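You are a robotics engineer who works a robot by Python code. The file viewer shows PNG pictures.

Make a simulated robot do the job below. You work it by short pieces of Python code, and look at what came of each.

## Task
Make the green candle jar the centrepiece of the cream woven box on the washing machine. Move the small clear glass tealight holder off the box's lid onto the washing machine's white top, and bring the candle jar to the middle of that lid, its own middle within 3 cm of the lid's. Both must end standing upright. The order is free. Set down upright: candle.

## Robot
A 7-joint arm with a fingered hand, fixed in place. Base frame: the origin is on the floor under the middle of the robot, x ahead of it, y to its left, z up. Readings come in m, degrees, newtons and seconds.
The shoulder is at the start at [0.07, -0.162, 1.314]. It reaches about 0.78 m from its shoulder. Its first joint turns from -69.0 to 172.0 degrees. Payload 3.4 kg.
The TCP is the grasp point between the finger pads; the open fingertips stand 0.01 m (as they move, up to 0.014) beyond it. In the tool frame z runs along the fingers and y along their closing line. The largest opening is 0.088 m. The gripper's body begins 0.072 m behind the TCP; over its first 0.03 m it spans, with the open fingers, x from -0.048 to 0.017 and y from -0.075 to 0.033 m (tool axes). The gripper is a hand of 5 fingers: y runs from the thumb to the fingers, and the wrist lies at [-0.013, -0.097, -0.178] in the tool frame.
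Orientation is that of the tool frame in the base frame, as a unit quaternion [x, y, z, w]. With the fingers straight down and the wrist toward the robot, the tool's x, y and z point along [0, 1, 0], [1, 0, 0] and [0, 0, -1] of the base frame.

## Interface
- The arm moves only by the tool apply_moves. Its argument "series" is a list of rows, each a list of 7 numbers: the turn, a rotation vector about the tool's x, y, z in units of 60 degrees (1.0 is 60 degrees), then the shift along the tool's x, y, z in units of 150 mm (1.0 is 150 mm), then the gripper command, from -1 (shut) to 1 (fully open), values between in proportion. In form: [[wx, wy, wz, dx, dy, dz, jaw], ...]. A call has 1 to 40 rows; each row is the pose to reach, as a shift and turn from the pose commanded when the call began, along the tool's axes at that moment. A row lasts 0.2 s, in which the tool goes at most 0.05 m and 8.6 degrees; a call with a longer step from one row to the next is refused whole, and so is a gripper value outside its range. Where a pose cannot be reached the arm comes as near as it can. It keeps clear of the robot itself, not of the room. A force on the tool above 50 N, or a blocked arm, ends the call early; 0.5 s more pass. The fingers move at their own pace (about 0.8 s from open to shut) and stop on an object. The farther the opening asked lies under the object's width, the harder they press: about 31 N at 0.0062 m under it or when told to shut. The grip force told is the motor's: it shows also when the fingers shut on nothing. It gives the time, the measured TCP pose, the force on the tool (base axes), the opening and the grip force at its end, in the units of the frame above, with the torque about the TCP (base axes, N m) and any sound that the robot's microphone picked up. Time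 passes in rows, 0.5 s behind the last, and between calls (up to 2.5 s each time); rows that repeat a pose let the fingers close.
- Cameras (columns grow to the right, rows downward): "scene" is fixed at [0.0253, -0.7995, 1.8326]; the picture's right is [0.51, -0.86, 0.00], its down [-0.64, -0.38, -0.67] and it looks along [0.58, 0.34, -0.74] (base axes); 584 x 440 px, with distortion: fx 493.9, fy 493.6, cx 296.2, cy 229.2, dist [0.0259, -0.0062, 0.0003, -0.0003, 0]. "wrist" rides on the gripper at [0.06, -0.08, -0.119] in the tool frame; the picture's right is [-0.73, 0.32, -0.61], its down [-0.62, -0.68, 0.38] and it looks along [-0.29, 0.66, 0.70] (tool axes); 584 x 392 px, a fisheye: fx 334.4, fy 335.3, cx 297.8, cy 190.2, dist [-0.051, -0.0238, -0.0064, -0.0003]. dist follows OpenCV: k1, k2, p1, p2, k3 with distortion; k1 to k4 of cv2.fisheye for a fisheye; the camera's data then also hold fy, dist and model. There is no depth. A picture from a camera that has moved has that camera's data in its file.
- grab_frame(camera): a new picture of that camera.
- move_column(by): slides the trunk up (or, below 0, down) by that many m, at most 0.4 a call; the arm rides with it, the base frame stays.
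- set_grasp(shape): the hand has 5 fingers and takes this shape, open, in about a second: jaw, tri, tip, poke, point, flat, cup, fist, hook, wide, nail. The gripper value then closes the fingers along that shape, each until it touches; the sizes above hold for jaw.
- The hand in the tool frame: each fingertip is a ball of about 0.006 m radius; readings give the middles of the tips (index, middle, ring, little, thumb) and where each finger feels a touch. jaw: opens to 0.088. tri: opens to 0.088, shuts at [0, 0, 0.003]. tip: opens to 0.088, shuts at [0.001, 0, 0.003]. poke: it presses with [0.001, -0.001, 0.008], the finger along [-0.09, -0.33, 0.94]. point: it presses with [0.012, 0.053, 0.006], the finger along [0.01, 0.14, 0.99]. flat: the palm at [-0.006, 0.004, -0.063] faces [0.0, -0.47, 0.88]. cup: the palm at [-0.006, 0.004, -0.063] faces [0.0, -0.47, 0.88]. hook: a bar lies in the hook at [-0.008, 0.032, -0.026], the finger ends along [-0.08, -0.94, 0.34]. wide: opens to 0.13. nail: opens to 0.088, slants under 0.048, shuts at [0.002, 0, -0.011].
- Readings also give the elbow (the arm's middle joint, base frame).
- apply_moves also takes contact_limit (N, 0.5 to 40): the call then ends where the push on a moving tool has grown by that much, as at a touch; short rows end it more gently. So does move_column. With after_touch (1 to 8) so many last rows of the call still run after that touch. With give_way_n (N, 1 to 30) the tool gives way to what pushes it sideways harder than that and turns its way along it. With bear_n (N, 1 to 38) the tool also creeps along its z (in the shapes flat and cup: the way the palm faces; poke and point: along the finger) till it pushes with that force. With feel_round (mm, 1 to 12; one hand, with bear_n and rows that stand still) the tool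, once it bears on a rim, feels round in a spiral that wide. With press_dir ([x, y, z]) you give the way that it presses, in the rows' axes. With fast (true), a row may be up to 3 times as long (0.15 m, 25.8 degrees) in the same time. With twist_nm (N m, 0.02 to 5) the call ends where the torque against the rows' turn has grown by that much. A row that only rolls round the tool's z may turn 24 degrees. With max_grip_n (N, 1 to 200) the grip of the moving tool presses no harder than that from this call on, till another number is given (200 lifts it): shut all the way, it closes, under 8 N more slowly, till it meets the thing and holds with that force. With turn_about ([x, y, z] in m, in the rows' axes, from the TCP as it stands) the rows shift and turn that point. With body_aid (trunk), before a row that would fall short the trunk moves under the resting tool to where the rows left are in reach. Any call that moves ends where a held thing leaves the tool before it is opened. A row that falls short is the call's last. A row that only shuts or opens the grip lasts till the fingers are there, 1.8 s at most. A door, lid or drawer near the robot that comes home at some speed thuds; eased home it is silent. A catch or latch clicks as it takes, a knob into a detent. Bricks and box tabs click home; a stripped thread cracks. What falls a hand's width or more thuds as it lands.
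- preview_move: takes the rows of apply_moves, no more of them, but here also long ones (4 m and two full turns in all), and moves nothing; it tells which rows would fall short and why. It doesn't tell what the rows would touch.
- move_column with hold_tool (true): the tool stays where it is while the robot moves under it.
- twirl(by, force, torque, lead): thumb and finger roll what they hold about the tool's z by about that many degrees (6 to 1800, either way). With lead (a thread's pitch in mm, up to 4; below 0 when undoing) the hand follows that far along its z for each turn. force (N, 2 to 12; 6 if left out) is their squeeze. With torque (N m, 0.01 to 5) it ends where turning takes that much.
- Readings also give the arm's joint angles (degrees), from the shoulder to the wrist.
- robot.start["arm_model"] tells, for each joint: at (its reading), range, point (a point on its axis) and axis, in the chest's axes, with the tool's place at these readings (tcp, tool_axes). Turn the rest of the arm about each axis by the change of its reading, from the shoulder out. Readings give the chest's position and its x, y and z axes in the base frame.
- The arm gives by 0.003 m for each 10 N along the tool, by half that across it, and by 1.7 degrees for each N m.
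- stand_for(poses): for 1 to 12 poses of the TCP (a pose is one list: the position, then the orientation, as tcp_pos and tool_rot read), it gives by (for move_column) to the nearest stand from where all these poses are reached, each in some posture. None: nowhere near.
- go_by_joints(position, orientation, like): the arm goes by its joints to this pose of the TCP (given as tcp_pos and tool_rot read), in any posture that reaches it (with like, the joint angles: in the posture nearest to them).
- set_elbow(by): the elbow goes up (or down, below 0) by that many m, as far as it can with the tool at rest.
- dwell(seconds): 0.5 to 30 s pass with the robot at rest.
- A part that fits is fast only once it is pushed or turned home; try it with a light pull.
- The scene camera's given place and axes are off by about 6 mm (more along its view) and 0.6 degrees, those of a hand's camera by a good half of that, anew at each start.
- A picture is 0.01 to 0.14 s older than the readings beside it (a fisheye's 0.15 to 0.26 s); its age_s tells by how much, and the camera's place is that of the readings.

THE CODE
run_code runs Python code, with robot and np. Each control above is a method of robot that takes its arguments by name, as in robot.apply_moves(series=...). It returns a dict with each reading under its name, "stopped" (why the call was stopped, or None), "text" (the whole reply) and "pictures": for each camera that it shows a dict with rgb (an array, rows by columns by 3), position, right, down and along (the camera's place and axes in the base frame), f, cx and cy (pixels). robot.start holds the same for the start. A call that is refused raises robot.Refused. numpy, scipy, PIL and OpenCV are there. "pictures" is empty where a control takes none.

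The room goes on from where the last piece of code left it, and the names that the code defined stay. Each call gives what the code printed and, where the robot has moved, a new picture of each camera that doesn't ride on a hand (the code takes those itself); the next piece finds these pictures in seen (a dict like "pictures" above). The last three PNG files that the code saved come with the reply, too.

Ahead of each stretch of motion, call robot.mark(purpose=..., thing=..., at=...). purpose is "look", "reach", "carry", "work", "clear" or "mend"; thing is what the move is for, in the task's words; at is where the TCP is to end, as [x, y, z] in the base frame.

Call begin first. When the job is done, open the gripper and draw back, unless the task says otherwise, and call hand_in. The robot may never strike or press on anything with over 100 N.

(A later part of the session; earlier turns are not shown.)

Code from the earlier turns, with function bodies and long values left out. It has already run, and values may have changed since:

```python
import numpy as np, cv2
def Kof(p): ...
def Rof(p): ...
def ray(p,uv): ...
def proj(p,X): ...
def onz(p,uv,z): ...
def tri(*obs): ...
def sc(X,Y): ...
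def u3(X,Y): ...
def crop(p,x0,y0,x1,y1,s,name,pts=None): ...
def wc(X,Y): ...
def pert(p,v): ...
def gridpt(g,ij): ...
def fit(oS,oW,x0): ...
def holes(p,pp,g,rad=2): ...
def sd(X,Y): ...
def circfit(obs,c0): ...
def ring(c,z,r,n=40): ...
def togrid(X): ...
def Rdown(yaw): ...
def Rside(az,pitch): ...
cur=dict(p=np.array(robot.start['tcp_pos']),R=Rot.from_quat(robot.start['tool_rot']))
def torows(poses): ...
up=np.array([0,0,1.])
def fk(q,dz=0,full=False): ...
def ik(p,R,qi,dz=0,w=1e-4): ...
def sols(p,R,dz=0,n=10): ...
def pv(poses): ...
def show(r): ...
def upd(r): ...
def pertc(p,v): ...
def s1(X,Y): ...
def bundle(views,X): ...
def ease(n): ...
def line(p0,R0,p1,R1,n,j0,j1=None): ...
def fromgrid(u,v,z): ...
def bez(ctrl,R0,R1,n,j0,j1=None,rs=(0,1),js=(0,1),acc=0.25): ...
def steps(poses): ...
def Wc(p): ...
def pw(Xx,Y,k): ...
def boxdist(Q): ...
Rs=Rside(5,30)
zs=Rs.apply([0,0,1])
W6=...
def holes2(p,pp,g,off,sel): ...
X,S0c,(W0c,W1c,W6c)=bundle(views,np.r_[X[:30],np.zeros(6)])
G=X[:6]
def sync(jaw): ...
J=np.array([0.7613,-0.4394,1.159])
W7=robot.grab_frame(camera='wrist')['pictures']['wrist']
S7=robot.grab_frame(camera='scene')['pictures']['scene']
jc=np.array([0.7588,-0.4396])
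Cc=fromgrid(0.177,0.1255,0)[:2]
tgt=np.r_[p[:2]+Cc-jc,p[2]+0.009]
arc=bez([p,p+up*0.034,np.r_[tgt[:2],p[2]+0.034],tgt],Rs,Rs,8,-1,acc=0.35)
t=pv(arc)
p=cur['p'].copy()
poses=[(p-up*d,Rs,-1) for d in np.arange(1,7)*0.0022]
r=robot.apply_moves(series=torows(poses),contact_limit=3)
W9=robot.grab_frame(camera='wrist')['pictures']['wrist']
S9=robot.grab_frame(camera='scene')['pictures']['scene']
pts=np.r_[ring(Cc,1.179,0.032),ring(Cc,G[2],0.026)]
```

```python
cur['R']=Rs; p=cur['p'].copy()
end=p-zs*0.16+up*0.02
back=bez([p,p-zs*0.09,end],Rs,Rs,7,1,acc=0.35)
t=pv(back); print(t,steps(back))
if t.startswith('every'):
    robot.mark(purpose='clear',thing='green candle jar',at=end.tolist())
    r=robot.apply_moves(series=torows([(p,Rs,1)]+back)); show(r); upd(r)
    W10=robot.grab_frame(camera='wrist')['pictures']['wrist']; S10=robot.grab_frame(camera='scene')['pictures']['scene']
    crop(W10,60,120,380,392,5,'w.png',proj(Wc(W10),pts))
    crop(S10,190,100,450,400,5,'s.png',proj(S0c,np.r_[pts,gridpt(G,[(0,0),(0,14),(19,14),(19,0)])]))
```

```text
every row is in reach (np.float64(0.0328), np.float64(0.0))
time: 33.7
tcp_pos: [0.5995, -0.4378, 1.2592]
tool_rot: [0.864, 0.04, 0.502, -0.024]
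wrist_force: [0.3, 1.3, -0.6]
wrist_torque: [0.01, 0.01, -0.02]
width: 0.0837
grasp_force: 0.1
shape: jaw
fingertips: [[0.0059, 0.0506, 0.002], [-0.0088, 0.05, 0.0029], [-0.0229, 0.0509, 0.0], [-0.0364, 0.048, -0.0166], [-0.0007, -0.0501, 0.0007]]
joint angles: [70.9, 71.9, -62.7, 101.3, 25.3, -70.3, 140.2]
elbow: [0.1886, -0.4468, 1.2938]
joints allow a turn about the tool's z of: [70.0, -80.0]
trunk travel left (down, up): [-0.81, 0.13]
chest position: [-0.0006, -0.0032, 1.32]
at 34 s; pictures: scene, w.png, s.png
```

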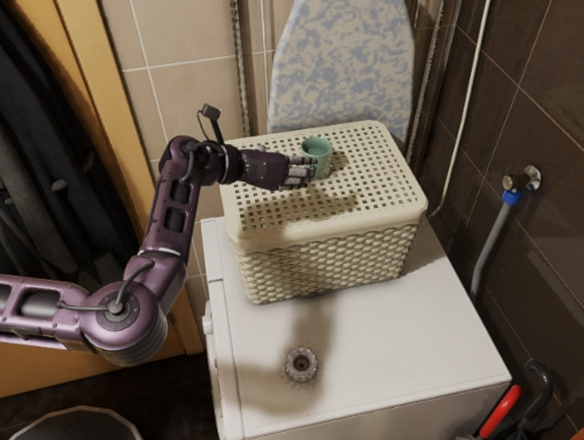

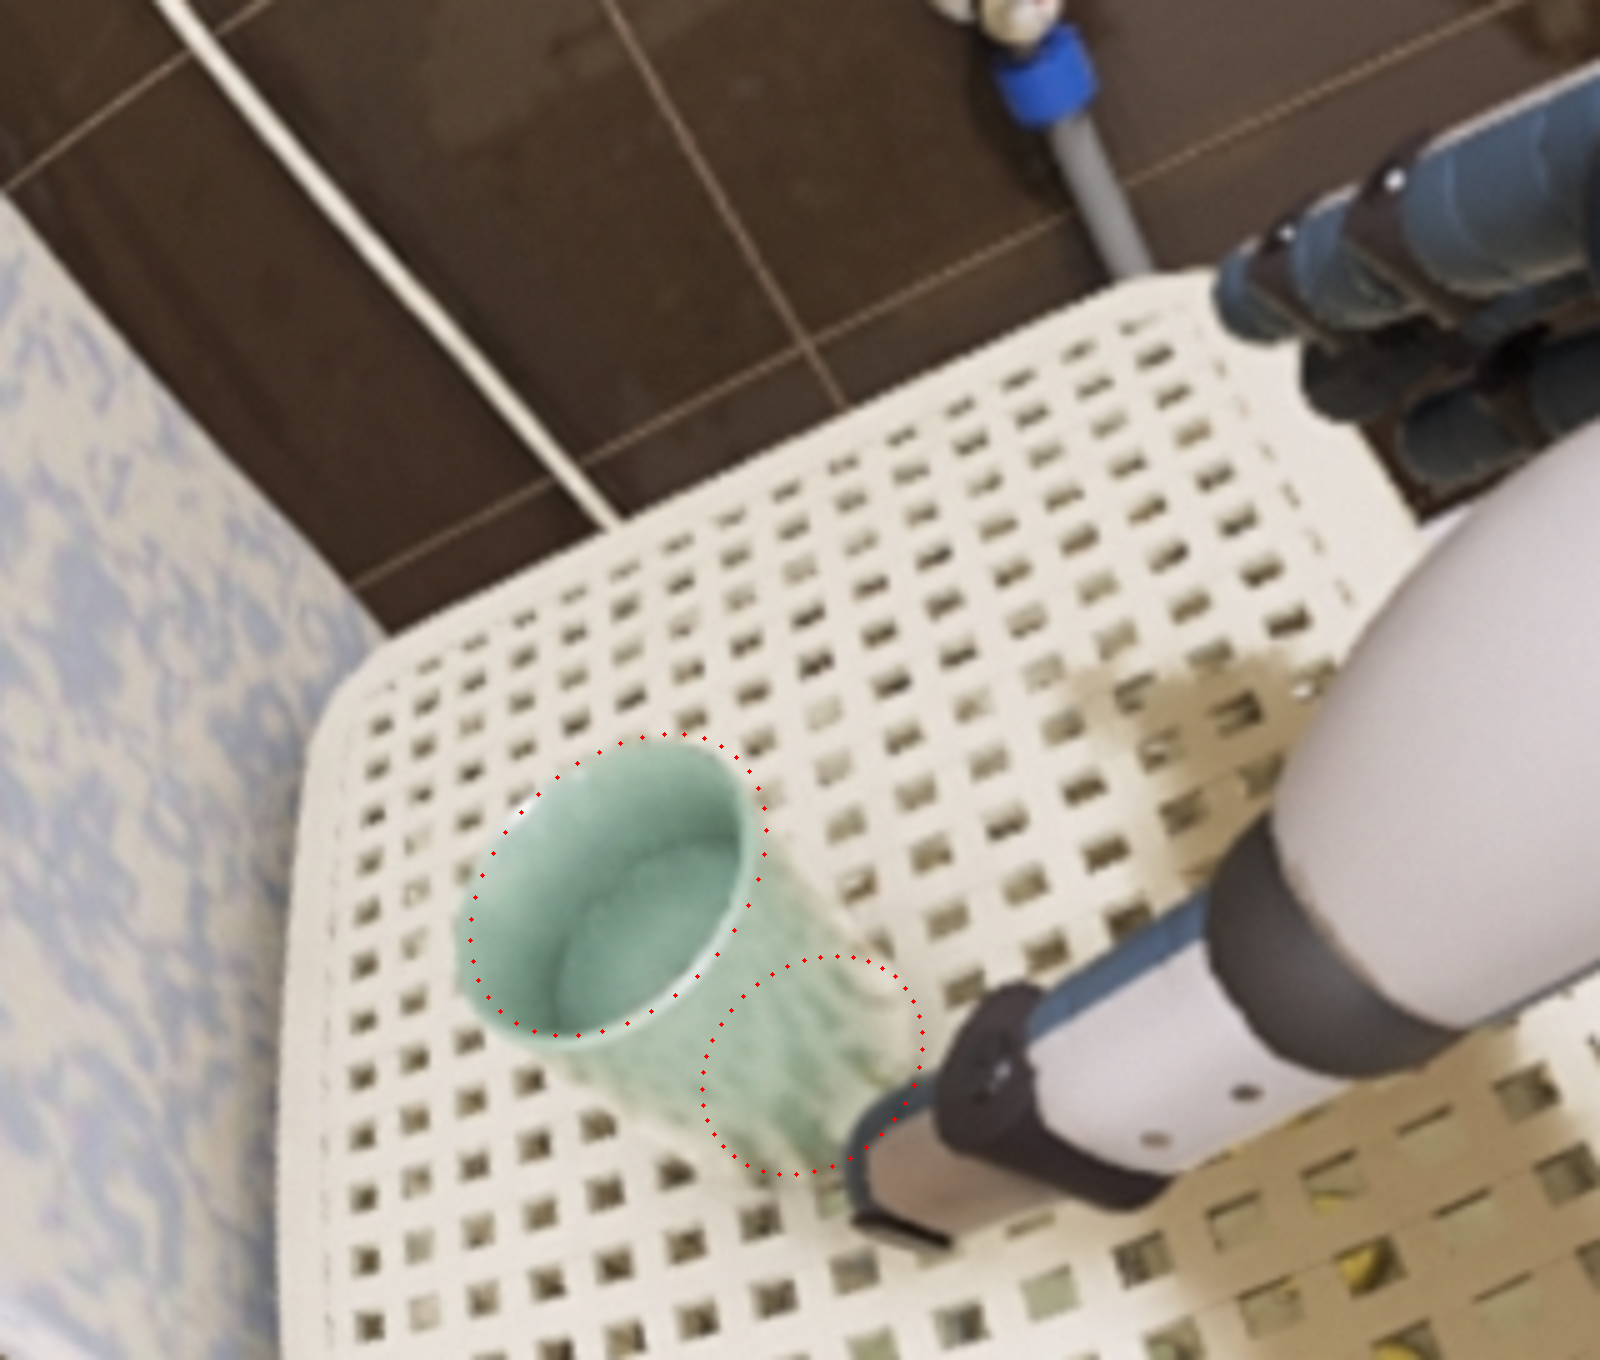

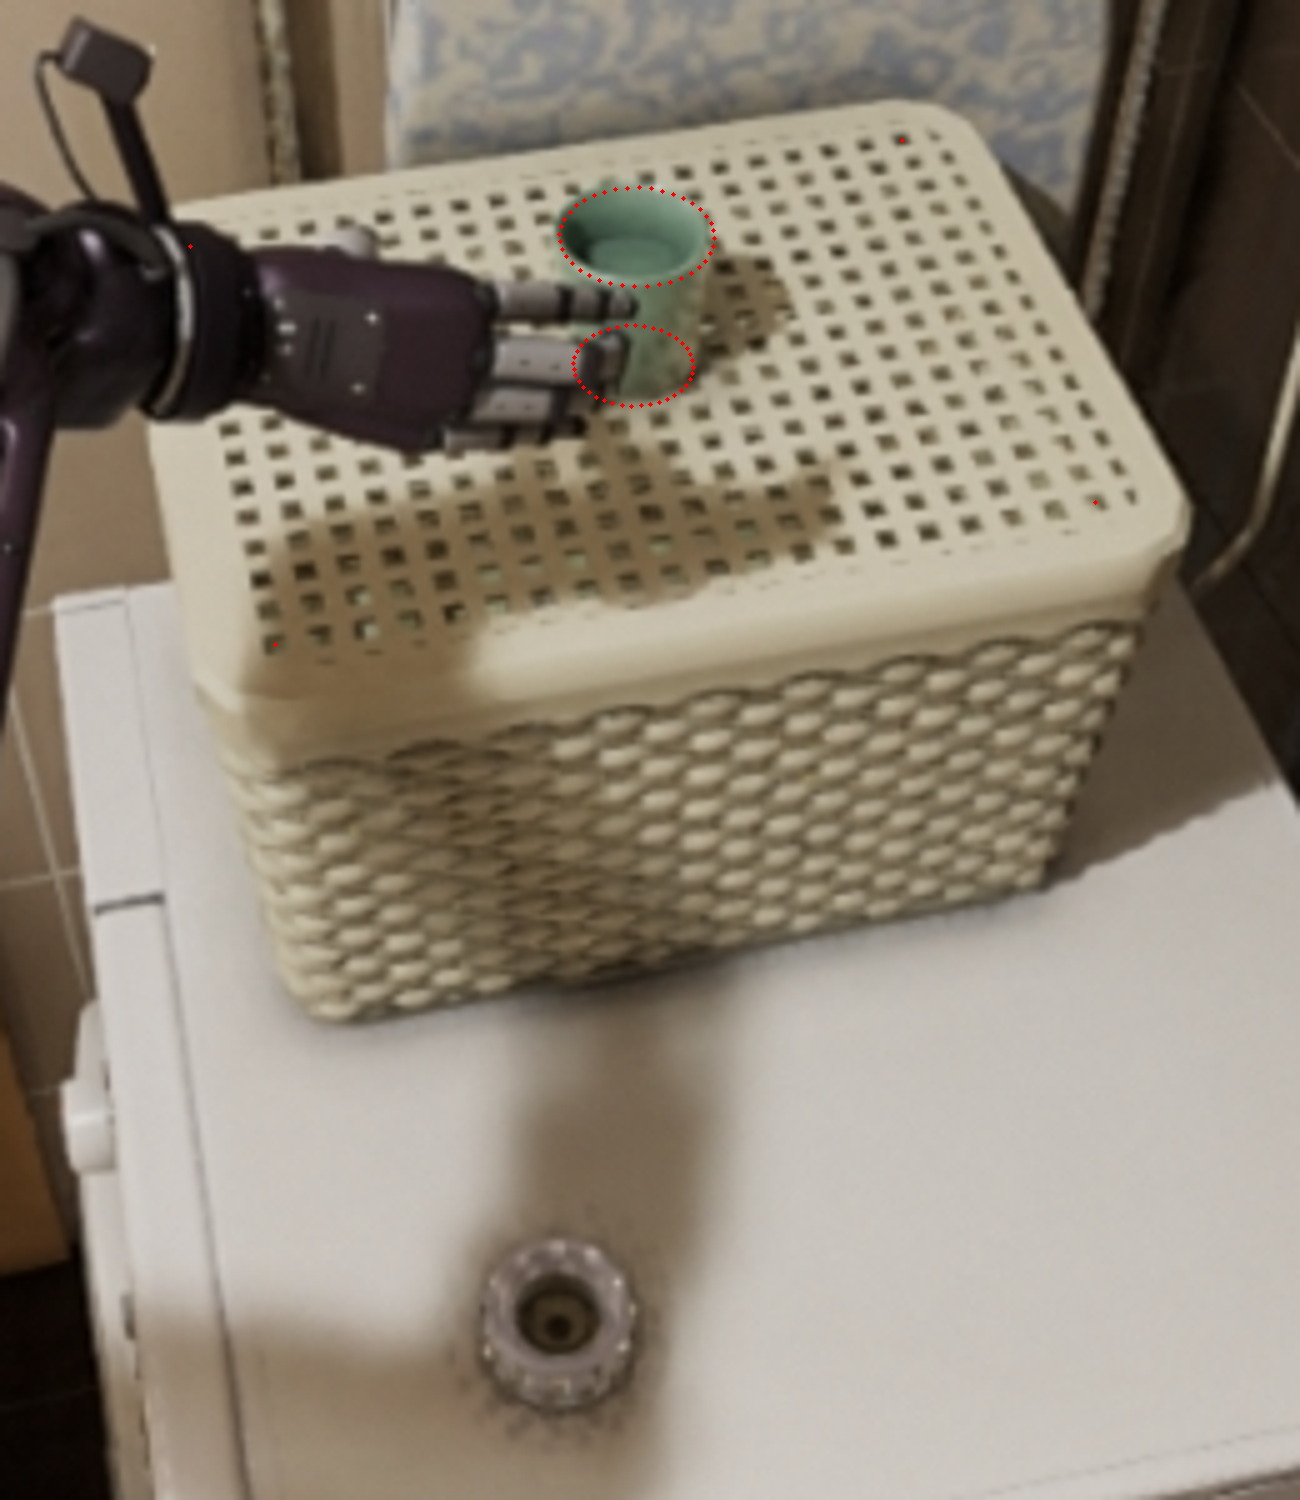

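Request:
hand_in()

```text
Handed in.
```

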